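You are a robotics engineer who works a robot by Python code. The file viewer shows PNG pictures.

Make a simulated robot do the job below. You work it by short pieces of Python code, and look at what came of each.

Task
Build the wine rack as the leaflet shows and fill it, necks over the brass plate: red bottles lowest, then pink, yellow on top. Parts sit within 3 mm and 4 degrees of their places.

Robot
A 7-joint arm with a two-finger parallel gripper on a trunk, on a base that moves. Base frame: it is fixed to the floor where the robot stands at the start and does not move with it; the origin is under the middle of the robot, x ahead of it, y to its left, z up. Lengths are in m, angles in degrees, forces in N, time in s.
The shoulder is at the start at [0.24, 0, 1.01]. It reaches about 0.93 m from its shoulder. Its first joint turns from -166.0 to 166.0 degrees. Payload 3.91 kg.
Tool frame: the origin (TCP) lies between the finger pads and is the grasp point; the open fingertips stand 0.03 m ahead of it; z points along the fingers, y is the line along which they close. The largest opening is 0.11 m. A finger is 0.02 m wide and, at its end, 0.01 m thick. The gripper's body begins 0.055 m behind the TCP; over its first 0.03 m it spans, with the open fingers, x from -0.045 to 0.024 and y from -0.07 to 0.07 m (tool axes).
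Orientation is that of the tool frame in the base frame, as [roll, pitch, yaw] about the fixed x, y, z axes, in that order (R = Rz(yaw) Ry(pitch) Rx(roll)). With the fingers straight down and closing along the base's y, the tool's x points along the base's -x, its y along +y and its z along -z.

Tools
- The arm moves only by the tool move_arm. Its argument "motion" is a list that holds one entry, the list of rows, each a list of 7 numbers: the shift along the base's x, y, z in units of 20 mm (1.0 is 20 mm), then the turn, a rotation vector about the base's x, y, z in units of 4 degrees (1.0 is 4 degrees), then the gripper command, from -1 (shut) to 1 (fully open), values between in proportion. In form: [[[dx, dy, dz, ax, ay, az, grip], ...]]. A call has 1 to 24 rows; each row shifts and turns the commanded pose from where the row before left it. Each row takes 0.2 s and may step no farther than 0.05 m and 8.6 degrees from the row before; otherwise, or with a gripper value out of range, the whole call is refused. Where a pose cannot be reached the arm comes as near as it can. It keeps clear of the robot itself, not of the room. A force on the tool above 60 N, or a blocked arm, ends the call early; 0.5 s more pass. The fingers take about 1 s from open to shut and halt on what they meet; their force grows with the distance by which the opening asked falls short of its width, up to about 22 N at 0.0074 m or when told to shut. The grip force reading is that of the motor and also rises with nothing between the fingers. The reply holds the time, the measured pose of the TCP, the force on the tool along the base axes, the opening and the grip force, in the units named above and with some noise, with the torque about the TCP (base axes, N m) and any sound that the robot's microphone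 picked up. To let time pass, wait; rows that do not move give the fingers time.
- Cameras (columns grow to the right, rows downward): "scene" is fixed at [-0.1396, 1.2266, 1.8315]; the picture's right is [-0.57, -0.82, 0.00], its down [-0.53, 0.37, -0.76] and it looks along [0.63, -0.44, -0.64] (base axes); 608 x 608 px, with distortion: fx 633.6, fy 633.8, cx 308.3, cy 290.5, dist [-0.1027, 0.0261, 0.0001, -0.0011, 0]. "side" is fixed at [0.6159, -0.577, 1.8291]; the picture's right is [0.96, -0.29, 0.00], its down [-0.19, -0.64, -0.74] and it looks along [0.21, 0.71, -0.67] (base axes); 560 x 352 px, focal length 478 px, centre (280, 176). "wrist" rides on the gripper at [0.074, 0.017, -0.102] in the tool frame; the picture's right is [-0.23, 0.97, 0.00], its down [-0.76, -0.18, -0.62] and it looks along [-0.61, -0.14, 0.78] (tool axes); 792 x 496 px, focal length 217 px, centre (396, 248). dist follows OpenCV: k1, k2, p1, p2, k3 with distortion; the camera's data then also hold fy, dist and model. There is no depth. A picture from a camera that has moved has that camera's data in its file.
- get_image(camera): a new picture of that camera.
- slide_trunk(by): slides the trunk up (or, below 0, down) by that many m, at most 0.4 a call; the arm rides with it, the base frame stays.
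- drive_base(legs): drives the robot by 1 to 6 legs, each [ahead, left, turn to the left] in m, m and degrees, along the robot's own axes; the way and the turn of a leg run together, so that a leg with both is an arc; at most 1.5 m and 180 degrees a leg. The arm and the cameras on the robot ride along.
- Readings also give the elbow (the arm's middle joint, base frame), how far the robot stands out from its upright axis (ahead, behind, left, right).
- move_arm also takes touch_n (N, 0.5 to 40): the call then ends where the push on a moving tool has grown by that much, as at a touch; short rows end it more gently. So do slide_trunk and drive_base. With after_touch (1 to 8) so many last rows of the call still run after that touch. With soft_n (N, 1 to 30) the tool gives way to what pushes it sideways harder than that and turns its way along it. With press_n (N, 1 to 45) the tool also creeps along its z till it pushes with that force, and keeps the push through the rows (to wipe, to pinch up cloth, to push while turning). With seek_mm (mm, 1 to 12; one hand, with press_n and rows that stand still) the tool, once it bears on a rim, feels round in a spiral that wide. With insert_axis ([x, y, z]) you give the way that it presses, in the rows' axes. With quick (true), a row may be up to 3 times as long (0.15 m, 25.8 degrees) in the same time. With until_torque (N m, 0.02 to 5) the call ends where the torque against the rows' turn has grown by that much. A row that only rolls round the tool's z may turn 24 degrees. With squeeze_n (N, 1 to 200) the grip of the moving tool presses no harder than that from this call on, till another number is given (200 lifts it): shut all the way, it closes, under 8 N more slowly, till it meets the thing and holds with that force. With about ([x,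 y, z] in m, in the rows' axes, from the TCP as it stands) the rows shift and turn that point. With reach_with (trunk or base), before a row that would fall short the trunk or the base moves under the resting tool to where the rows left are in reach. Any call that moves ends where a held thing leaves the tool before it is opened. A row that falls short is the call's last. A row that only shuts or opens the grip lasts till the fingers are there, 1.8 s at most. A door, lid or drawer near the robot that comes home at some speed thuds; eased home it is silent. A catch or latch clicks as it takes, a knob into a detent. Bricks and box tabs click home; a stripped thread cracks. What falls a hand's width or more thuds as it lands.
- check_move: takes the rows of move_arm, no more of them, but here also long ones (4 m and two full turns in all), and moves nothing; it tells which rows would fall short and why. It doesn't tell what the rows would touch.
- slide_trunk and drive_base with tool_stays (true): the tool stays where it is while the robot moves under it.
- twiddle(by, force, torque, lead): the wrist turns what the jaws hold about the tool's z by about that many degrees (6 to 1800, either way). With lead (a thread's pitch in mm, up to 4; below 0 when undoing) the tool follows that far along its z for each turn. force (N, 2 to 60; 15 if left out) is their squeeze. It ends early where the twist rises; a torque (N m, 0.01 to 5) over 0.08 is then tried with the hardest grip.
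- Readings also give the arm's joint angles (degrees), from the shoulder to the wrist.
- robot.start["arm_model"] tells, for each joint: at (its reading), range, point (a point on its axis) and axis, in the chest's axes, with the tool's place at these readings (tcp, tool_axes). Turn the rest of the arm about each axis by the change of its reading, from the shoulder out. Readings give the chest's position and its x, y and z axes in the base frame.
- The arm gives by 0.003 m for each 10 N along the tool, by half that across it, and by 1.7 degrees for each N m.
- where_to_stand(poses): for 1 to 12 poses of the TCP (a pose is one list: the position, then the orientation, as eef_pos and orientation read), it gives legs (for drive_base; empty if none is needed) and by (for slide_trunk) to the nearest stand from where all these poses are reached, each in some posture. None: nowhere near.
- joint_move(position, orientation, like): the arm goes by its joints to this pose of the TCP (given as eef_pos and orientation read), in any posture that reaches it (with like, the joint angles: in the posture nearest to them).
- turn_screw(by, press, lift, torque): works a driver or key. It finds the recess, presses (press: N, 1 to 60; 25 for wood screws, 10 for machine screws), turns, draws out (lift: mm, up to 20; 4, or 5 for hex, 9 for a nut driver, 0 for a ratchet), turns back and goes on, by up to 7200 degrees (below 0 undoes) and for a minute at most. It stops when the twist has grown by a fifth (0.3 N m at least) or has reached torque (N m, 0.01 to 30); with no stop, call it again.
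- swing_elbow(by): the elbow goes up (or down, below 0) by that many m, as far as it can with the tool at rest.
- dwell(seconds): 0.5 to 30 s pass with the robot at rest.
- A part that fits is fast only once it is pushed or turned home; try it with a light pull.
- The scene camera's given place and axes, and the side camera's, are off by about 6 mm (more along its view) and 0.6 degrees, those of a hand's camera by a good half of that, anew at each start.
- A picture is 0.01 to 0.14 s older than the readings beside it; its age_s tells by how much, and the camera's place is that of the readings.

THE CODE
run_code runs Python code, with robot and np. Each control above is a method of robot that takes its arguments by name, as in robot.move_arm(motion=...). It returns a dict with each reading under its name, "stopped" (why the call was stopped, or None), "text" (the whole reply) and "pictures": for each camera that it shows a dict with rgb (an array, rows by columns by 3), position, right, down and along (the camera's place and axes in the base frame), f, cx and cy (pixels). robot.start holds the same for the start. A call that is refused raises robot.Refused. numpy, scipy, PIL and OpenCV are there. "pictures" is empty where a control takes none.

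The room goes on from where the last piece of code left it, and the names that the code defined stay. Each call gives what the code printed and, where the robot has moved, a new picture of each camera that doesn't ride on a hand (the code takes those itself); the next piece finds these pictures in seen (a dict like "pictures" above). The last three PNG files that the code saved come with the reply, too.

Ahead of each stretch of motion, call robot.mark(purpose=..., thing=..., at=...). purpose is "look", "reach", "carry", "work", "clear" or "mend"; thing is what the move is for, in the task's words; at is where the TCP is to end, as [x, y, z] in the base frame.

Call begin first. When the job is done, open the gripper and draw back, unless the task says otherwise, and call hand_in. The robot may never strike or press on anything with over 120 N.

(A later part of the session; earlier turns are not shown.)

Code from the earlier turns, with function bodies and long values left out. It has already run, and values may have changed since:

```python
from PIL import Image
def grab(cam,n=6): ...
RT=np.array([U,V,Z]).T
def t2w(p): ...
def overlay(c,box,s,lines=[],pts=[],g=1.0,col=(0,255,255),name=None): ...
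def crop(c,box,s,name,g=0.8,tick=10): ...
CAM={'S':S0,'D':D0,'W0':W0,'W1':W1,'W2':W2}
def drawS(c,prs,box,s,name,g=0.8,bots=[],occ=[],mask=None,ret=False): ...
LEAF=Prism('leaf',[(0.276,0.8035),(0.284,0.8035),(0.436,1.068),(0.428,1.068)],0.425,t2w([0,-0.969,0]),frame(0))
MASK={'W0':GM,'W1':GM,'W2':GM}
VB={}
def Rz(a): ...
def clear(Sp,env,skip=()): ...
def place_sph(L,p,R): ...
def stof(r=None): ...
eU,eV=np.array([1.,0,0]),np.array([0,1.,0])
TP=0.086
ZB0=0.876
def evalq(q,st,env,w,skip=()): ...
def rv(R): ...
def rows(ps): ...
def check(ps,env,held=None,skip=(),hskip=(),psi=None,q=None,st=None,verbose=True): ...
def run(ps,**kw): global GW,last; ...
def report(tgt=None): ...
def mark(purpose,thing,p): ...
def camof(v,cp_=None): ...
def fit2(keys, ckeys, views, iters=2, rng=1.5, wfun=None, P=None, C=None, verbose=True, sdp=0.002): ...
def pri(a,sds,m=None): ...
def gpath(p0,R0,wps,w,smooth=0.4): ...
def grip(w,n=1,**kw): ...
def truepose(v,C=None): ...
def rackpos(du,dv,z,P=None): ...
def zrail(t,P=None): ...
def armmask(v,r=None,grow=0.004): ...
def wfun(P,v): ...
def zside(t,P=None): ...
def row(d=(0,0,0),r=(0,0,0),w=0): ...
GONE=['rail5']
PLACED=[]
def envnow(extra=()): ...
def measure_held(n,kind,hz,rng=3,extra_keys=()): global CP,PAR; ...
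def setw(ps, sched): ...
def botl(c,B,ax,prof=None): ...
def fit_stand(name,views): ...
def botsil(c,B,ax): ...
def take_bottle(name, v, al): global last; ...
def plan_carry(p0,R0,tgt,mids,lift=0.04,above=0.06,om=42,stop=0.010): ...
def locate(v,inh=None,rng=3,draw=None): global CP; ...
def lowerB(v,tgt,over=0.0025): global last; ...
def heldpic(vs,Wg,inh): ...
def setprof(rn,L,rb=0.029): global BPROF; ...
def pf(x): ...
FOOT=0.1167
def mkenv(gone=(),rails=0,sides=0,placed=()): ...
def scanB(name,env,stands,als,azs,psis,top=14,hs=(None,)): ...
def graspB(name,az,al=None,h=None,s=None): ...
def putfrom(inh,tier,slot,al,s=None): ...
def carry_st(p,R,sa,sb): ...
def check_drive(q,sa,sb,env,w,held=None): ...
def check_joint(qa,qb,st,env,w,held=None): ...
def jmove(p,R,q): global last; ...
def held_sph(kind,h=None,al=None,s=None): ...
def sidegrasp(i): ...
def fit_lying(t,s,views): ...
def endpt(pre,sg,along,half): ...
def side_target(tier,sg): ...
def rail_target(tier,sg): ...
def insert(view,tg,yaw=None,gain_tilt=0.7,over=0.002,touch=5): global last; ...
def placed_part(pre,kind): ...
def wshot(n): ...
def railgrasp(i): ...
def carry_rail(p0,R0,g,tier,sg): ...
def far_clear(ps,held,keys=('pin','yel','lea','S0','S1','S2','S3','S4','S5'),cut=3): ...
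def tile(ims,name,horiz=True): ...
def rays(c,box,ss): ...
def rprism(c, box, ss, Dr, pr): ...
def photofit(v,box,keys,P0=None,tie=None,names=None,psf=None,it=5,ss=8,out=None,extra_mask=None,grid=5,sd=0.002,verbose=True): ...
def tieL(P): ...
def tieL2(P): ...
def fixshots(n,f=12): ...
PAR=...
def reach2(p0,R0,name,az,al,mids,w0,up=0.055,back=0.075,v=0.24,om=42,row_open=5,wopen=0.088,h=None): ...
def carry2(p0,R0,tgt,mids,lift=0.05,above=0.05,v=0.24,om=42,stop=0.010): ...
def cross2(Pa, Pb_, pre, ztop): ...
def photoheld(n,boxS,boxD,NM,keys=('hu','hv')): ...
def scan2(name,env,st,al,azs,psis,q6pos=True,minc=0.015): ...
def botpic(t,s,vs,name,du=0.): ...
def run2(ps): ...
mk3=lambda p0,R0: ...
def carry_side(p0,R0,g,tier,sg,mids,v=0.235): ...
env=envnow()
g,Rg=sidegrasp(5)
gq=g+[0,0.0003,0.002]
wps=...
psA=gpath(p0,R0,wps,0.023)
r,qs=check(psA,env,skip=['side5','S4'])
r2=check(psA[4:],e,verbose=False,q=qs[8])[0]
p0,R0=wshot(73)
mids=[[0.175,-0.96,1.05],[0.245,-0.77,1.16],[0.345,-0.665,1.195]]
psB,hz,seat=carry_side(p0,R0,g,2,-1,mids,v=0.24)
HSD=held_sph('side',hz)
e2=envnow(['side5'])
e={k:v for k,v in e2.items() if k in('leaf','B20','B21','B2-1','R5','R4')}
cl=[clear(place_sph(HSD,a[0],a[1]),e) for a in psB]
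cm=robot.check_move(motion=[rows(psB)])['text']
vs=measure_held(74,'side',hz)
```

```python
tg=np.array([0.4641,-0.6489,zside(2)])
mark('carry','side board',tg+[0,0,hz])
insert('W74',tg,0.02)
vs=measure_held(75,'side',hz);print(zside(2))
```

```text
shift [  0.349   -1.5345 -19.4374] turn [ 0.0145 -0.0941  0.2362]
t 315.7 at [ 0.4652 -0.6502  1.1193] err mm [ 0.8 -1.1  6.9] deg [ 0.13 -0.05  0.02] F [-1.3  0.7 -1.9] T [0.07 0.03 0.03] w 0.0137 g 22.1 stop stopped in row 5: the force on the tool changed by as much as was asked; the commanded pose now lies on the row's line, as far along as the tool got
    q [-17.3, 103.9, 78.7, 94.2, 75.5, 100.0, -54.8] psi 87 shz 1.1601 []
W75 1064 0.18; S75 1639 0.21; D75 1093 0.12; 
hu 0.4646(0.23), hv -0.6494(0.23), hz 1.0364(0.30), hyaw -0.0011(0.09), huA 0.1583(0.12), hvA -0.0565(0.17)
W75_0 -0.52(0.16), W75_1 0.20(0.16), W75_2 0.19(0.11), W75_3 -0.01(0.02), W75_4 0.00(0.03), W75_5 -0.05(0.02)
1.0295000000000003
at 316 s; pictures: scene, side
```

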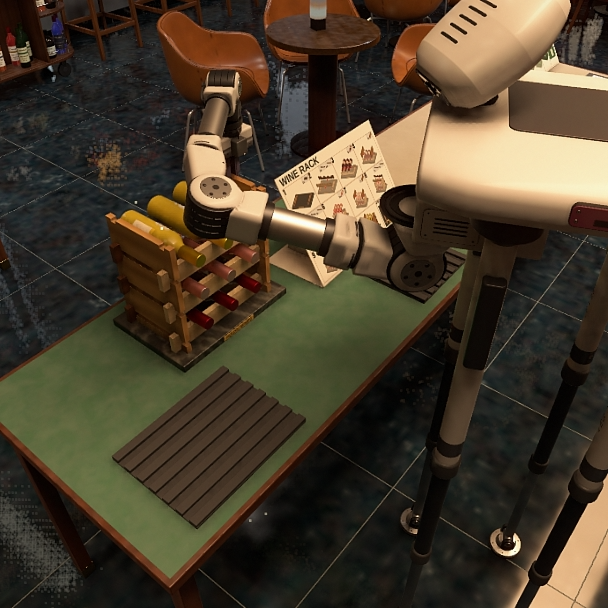

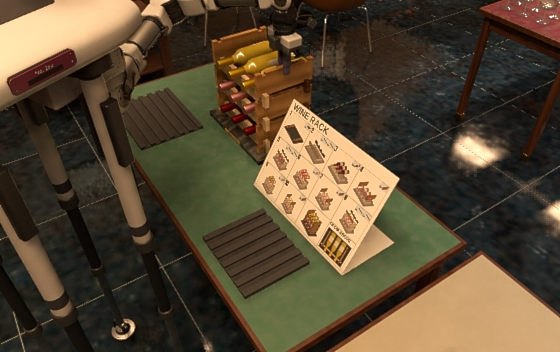

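```python
P_,C_=fit2(['hu','hv','hz','hyaw','huA','hvA','R4u','R4v','R4yaw','R5u','R5v'],pri('W75_',[.8,.8,.8,.04,.04,.04]),vs,iters=4,rng=2,wfun=wfun,sdp=0.002)
CAM['D75']=grab('side',14)
Pq=photofit('D75',(250,48,320,118),['hu','hv','R4u','R4v','R5u','R5v','S3u','S3v'],names=['h','R4','R5','S3','R3','R2'],extra_mask=armmask('D75',grow=-0.001),out='a.png',it=3,ss=6)
drawS(camof('W75',C_),wfun(P_,'W75'),(290,0,450,210),6,'b.png',g=0.6,bots=VB['W75'],occ=[LEAF],mask=MASK['W75'])
r=robot.dwell(seconds=0.5);print(r['text'].split('\n')[3:6],RT.T@np.array(r['ft_torque']))
```

```text
W75 1092 0.17; S75 1640 0.21; D75 1093 0.12; 
hu 0.4646(0.26), hv -0.6491(0.22), hz 1.0362(0.31), hyaw -0.0799(0.10), huA 0.2825(0.12), hvA -0.1508(0.18), R4u 0.5413(0.53), R4v -0.5140(0.26), R4yaw 0.1030(0.20), R5u 0.3865(0.18), R5v -0.5138(0.27)
W75_0 -0.59(0.20), W75_1 0.21(0.18), W75_2 0.20(0.11), W75_3 -0.01(0.02), W75_4 0.01(0.03), W75_5 -0.05(0.03)
D75 hu 0.4649(0.19), hv -0.6498(0.17), R4u 0.5413(0.43), R4v -0.5146(0.53), R5u 0.3861(0.17), R5v -0.5143(0.28), S3u 0.4638(0.36), S3v -0.6493(0.42) psf [0.61 0.75 1.2 ] rms 2.0
['contact_force: [-0.7, 1.4, -2.0]', 'mean force: [-0.49, 1.33, -1.87]', 'ft_torque: [0.08, 0.08, -0.04]'] [ 0.0995  0.0538 -0.04  ]
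at 316 s; pictures: scene, side, a.png, b.png
```

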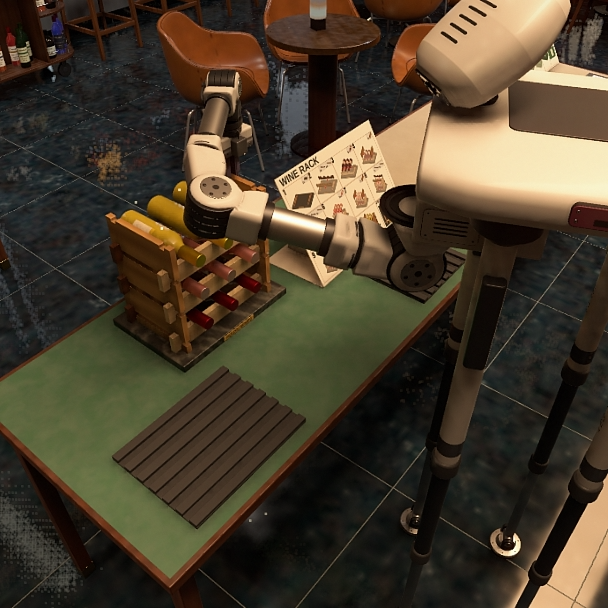

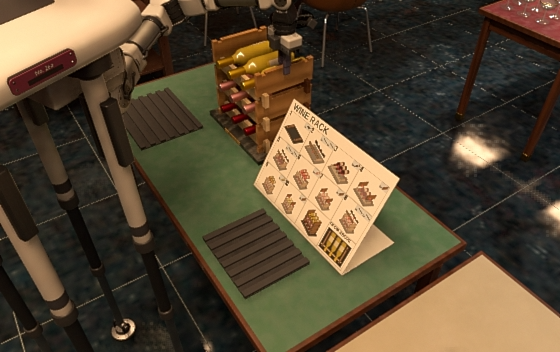

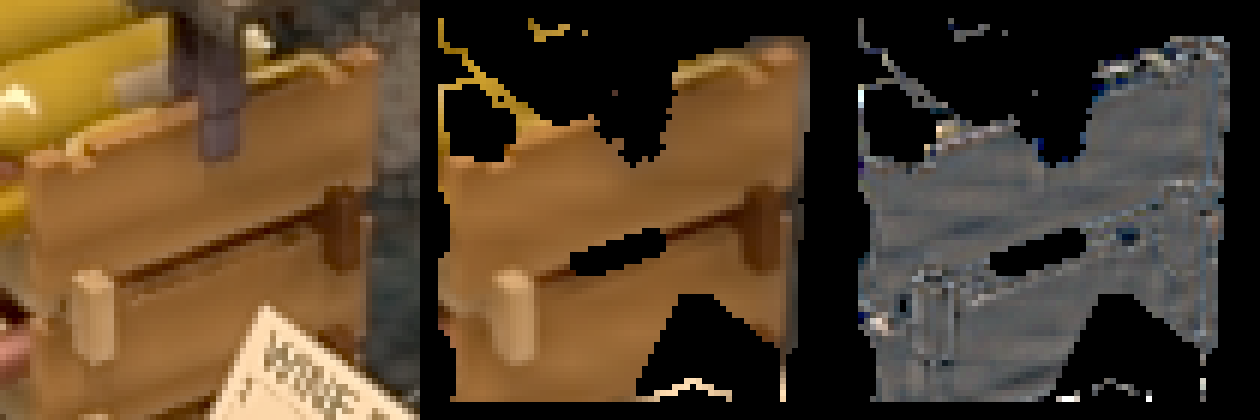

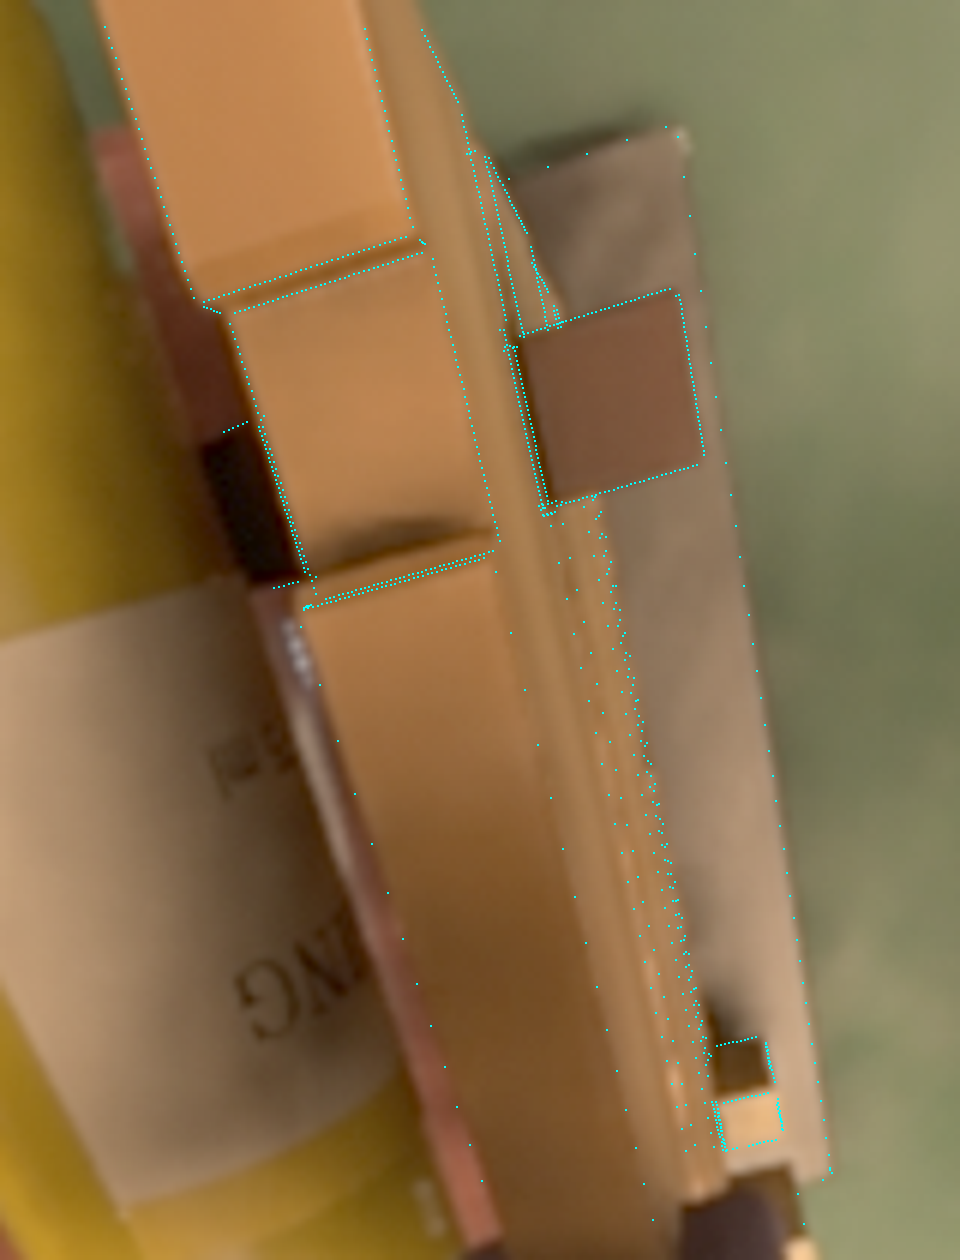

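```python
p0,R0=truepose('W75')
mark('carry','side board',p0+[-0.0006,0.0007,-0.007])
rw=[row([-0.0006,0.0007,0]),row()]+[row([0,0,-0.0028])]*3+[row()]
last=robot.move_arm(motion=[rw],touch_n=6);report()
vs=measure_held(76,'side',hz);print(zside(2))
```

```text
t 317.7 at [ 0.4636 -0.6504  1.1115] F [0.6 1.  2.1] T [-0.04  0.07  0.  ] w 0.0137 g 21.8 stop None
    q [-17.6, 103.2, 79.1, 94.9, 75.9, 99.3, -54.9] psi 87 shz 1.1602 []
W76 1013 0.18; S76 1619 0.21; D76 1109 0.13; 
hu 0.4638(0.23), hv -0.6498(0.26), hz 1.0289(0.28), hyaw 0.0321(0.10), huA -0.1030(0.16), hvA 0.1122(0.16)
W76_0 0.46(0.16), W76_1 0.53(0.15), W76_2 0.33(0.12), W76_3 -0.01(0.02), W76_4 -0.01(0.03), W76_5 -0.04(0.03)
1.0295000000000003
at 318 s; pictures: scene, side
```

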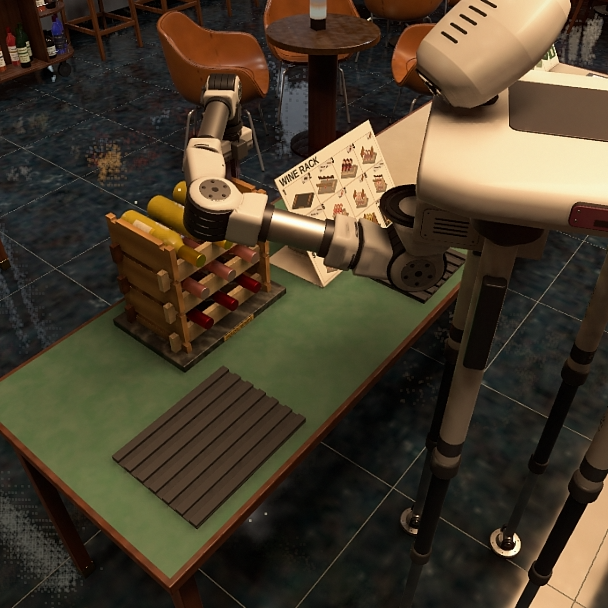

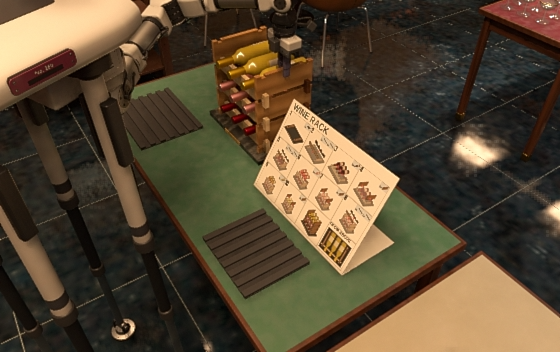

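```python
placed_part('S5','side');PAR['S5z']=zside(2);NS=6
p0,R0=truepose('W76');env=envnow();stn=stof()
end=np.array([0.19,-0.87,1.08])
wps=[(p0+[0,0,0.05],R0,0.14),(np.array([0.31,-0.71,1.165]),R0,0.21),(end,R0,0.18)]
psA=setw(gpath(p0,R0,wps,0.023),[(7,0.11)]);r,qs=check(psA,env,skip=['S5'])
fc=[evalq(q,stn,env,psA[i//2][2])[2] for i,q in enumerate(qs)];print(fc[4::2])
cm=robot.check_move(motion=[rows(psA)])['text'];print(cm)
assert r['ok'] and 'every row' in cm and r['arm'][0]>0.05 and min(c[0] for c in fc[8:])>0.02
mark('clear','side board',end)
last=robot.move_arm(motion=[grip(0.023)]);report()
run(psA)
vs=fixshots(77,16)
crop(camof('S77'),(90,150,300,375),5,'a.png',g=0.7,tick=50)
drawS(camof('S77'),wfun(PAR,'S77'),(90,150,300,375),5,'b.png',g=0.7,bots=VB['S77'],occ=[LEAF],mask=MASK['S77'])
```

```text
14 rows {'arm': (0.1097, 'S4', 0.0), 'hand': (0.0596, 'S5', 0.0), 'fing': (0.0204, 'B2-1', 0.0), 'self': (0.1475, 'torso', 14.0), 'joint': (9.3, 2.0, 13.0), 'ok': True, 'step': np.float64(7.0)} end [   6.  115.   80.  127.   65.   83. -108.] psi 71
[(0.0075, 'S5'), (0.0225, 'S5'), (0.0273, 'S5'), (0.0296, 'S5'), (0.0393, 'S5'), (0.0497, 'S5'), (0.0699, 'S5'), (0.096, 'S5'), (0.1249, 'S5'), (0.1541, 'S5'), (0.1767, 'leaf'), (0.1848, 'leaf'), (0.1877, 'leaf')]
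every row is in reach
t 318.5 at [ 0.4635 -0.6495  1.1102] F [ 0.1  0.4 -0.2] T [-0.01 -0.02 -0.03] w 0.0223 g 0.1 stop None
    q [-17.7, 103.2, 79.2, 95.0, 76.0, 99.3, -55.0] psi 87 shz 1.16 []
t 321.8 at [ 0.1923 -0.8688  1.08  ] err mm [ 2.3  1.2 -0. ] deg [-0.22  0.06  0.18] F [-0.6  0.8  0.1] T [ 0.   -0.03  0.01] w 0.1097 g 0.0 stop None
    q [7.6, 106.6, 77.3, 126.2, 69.4, 90.0, -111.1] psi 80 shz 1.1617 []
at 322 s; pictures: scene, side, a.png, b.png
```

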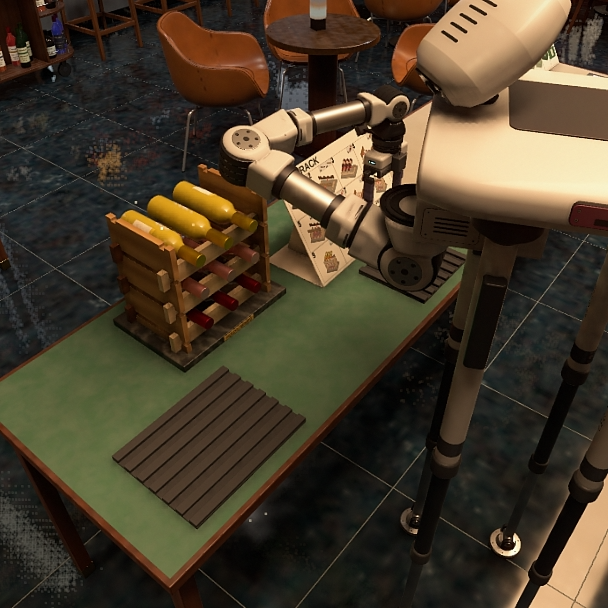

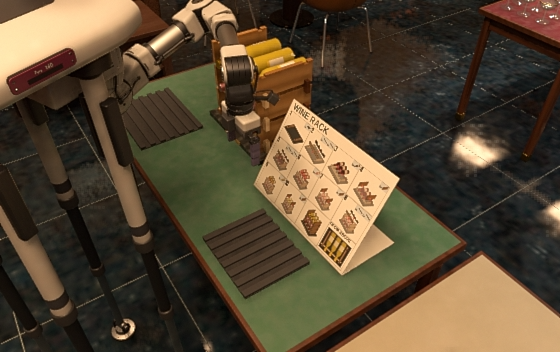

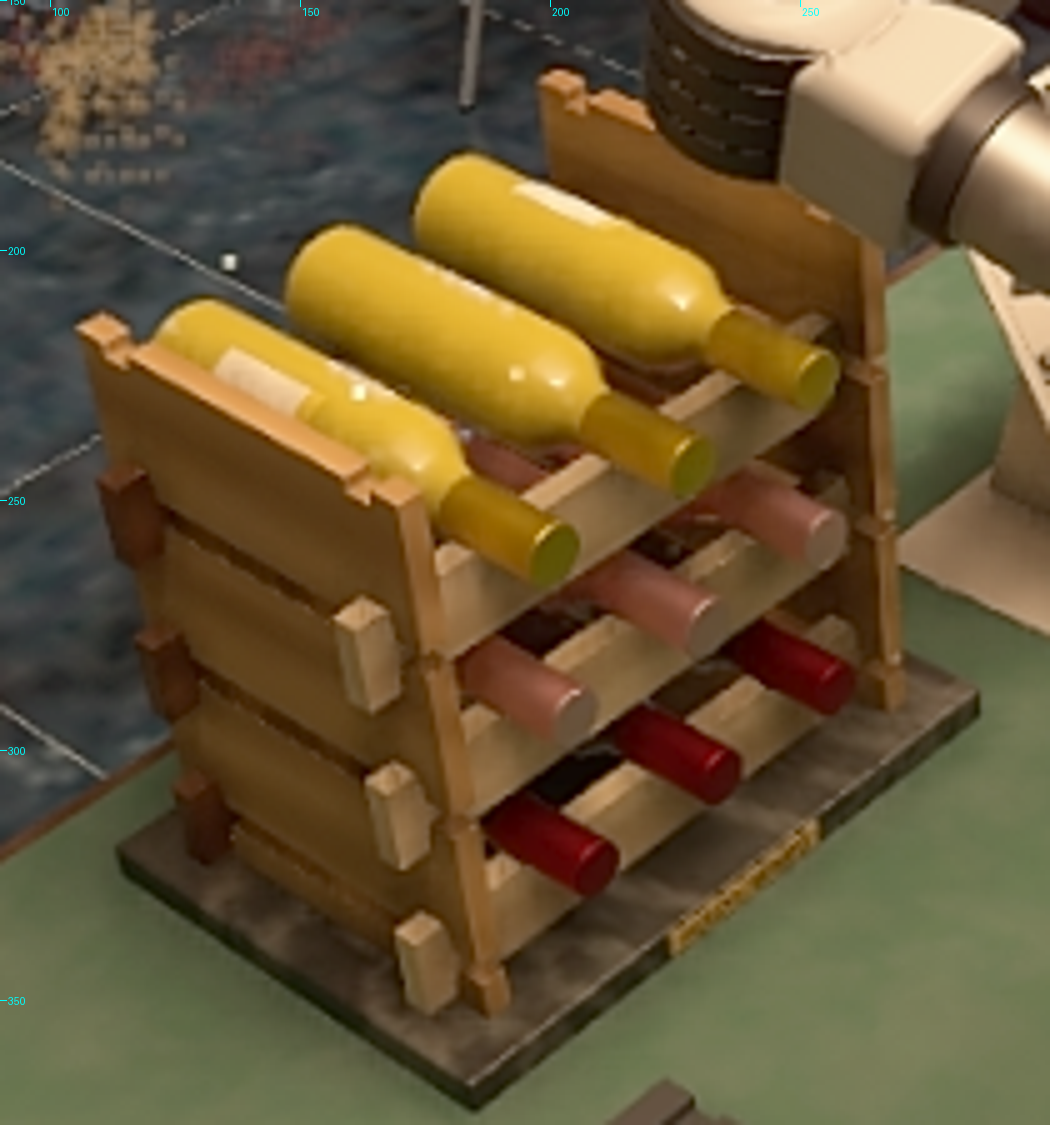

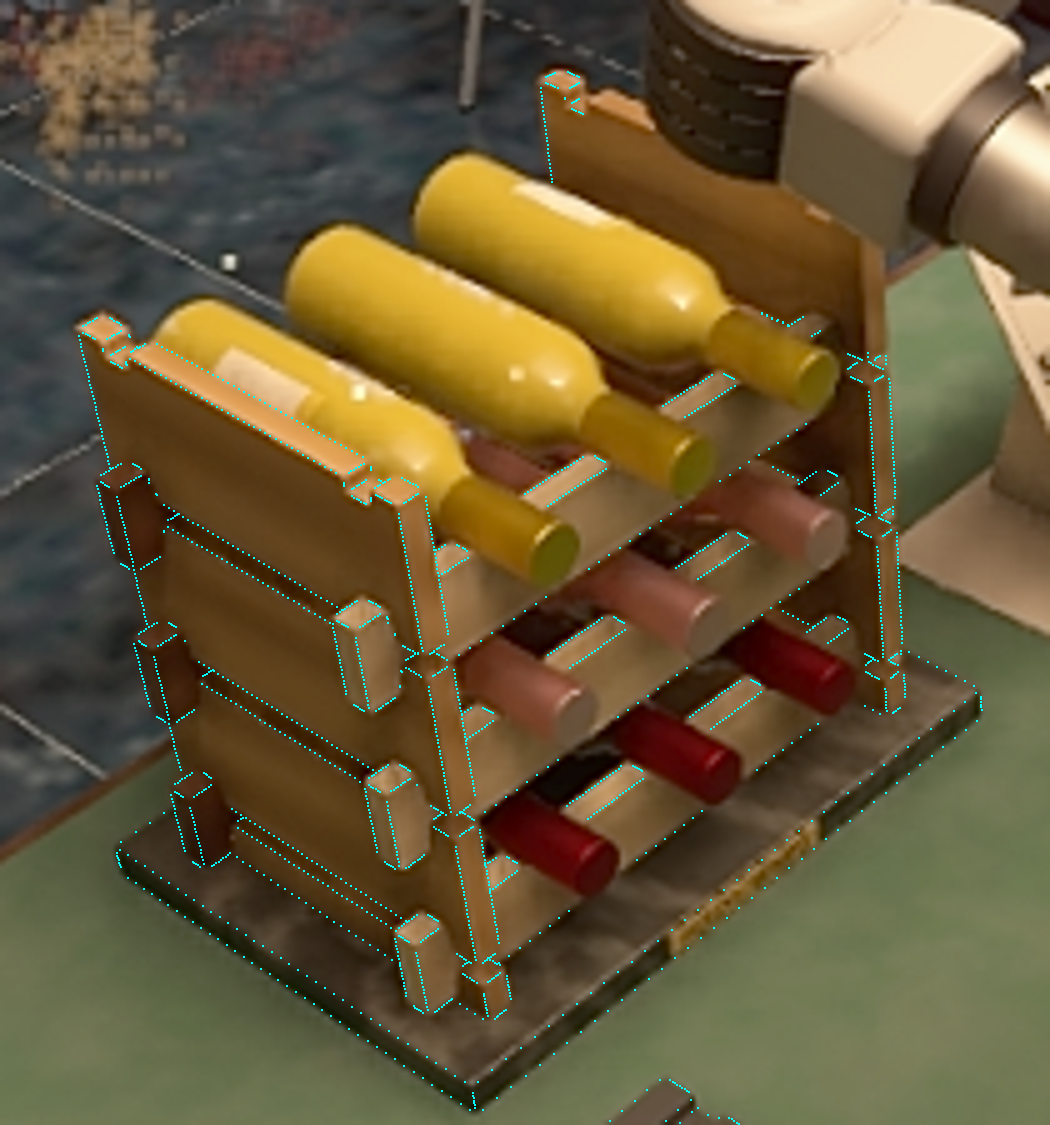

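```python
ks=[p+k for p in['R0','R1','R2','R3','R4','R5','S0','S1','S2','S3','S4','S5'] for k in('u','v')]+['S5z','S5yaw','S5uA','S5vA','S4z','S4uA']
P_,C_=fit2(ks,{},vs,iters=3,rng=2,wfun=wfun,sdp=0.002,verbose=False)
for i in range(6):
    for pre,n in(('R%d'%i,rackpos(0.0775*(1 if i%2==0 else -1),0,zrail(i//2))),('S%d'%i,rackpos(0,0.135*(1 if i%2==0 else -1),zside(i//2)))):
        print(pre,'off mm',((np.array([P_[pre+k] for k in'uvz'])-n)*1000).round(1),'deg',np.round([P_[pre+'uA'],P_[pre+'vA'],P_[pre+'yaw']-PAR['ryaw']],2))
c=camof('S77');L=[]
for t,s in PLACED:
    l=botl(c,t2w(rackpos(FOOT,0.08*s,ZB0+0.0005+TP*t)),-RT@Rz(np.radians(PAR['ryaw']))@eU);L+=l if t==2 else l[3:]
overlay(c,(110,170,280,340),8,L,g=0.65,name='a.png')
s0=robot.start['pictures']
def blend(a,b): 
    a=a.astype(float).mean(2);b=b.astype(float).mean(2);a*=np.median(b)/np.median(a);return Image.fromarray(np.clip(np.stack([a,b,b],-1)*1.2,0,255).astype(np.uint8))
tile([blend(s0['scene']['rgb'],CAM['S77']['rgb']),blend(s0['side']['rgb'],CAM['D77']['rgb']).resize((968,608))],'b.png')
```

```text
R0 off mm [-0.2  0.9  0. ] deg [ 0.    0.   -0.02]
S0 off mm [1.1 0.  0. ] deg [ 0.    0.   -0.01]
R1 off mm [0.5 0.2 0. ] deg [ 0.    0.   -0.05]
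S1 off mm [-0.2  0.1  0. ] deg [ 0.    0.   -0.04]
R2 off mm [ 0.6 -0.   0. ] deg [ 0.    0.   -0.18]
S2 off mm [ 0.8 -0.7  0. ] deg [ 0.    0.   -0.16]
R3 off mm [0.6 0.  0.1] deg [ 0.    0.   -0.02]
S3 off mm [-0.2 -0.2  0. ] deg [ 0.    0.   -0.17]
R4 off mm [-0.  -0.4  0. ] deg [ 0.    0.   -0.13]
S4 off mm [ 0.3 -0.5  0. ] deg [ 0.02  0.   -0.26]
R5 off mm [ 0.8 -0.2  0. ] deg [ 0.   0.  -0.1]
S5 off mm [ 0.1 -0.9 -0.4] deg [ 0.15 -0.02 -0.01]
at 322 s; pictures: a.png, b.png
```

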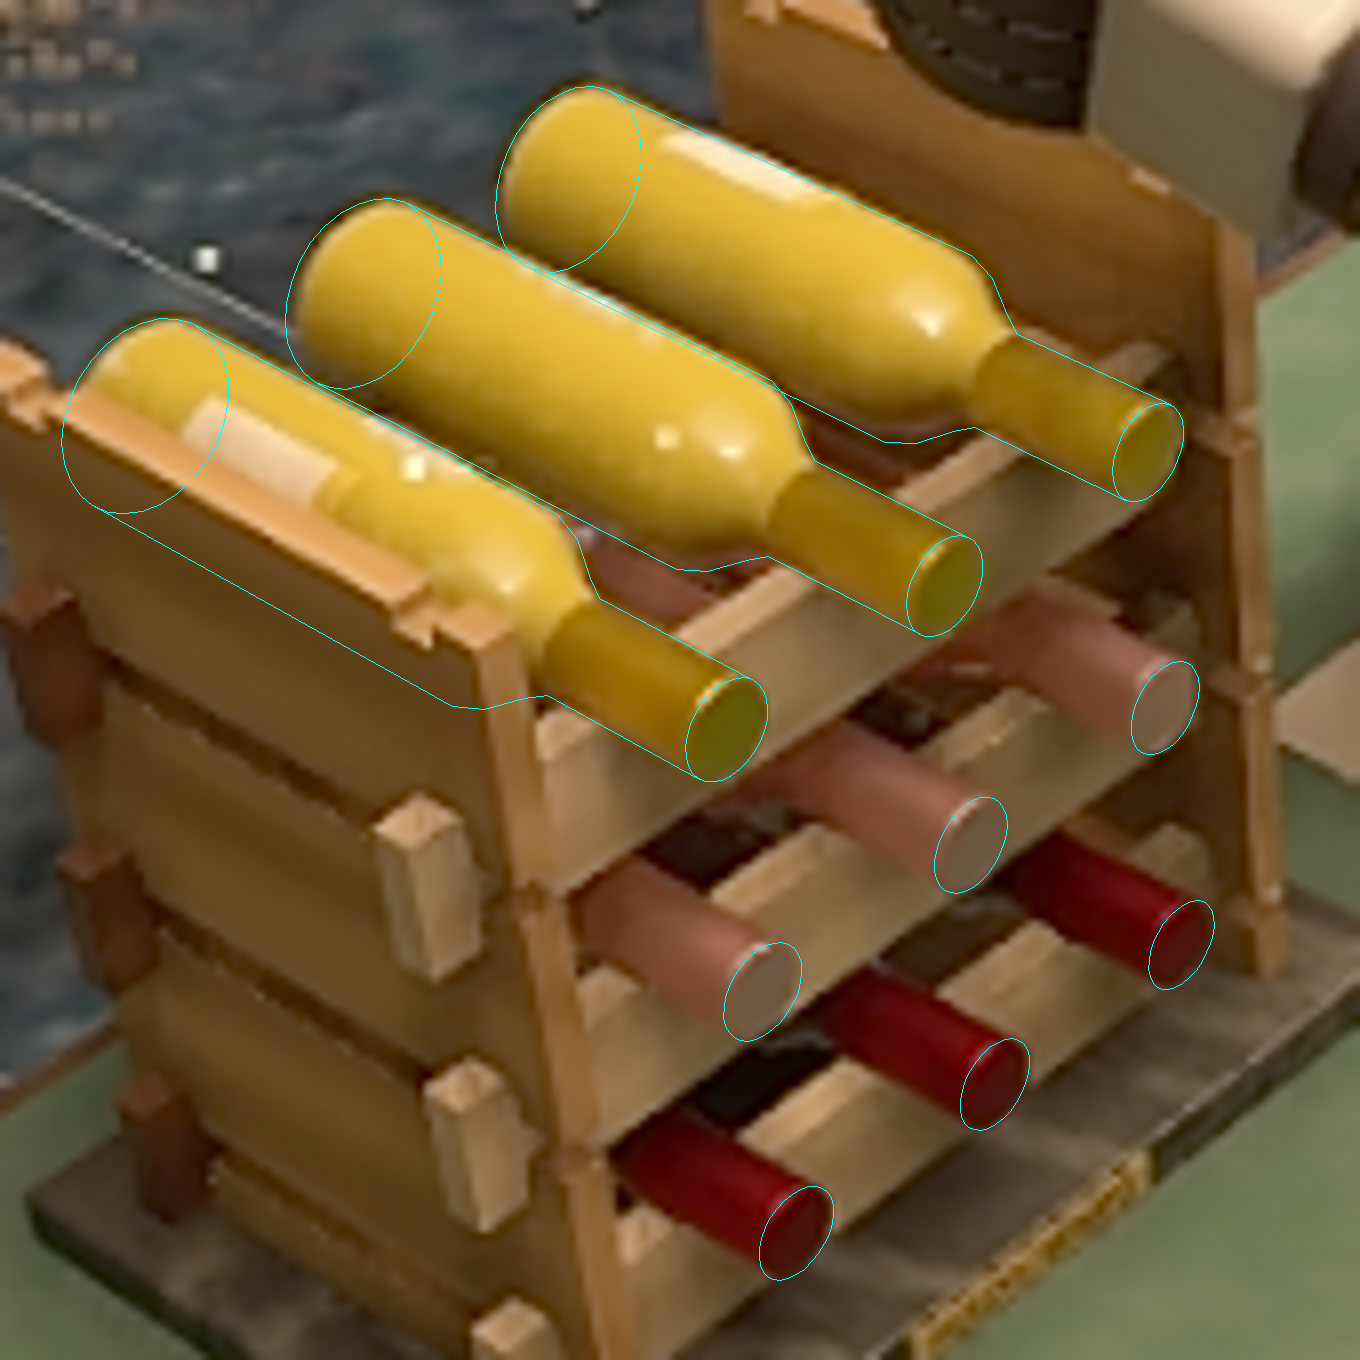

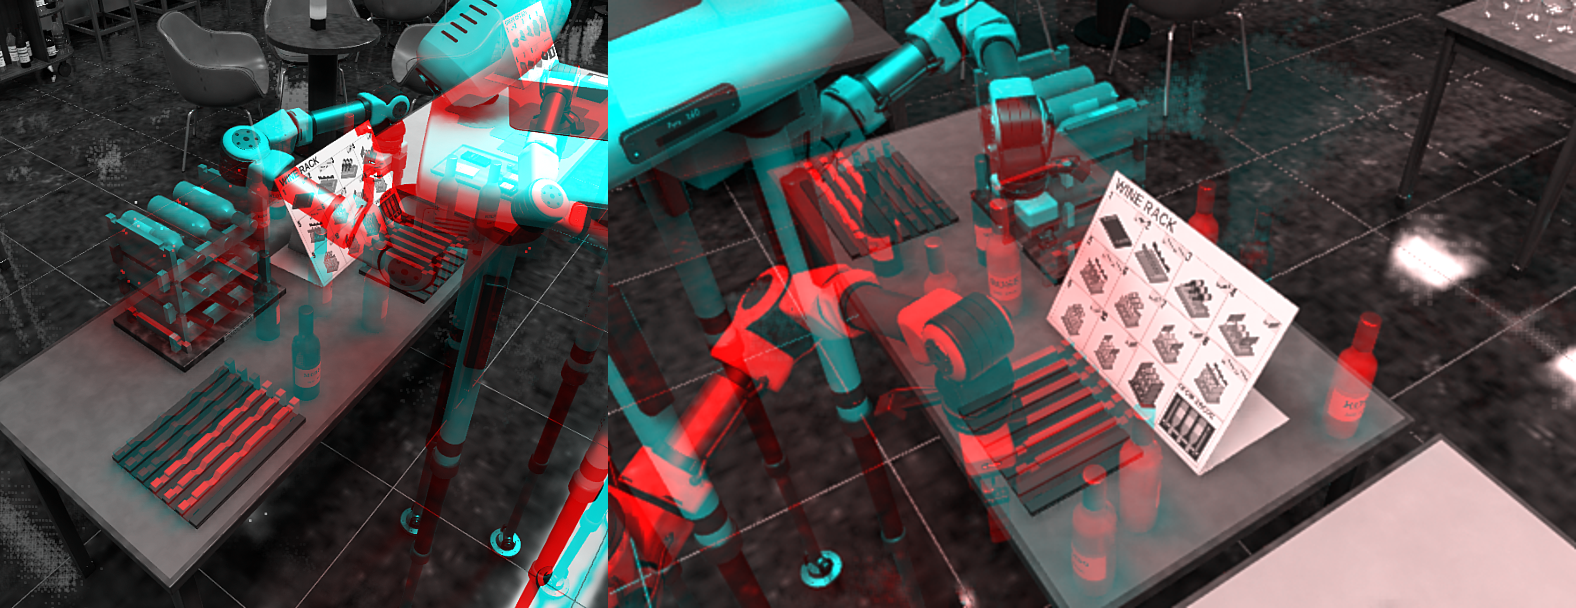

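Request:
hand_in()

```text
Handed in.
```

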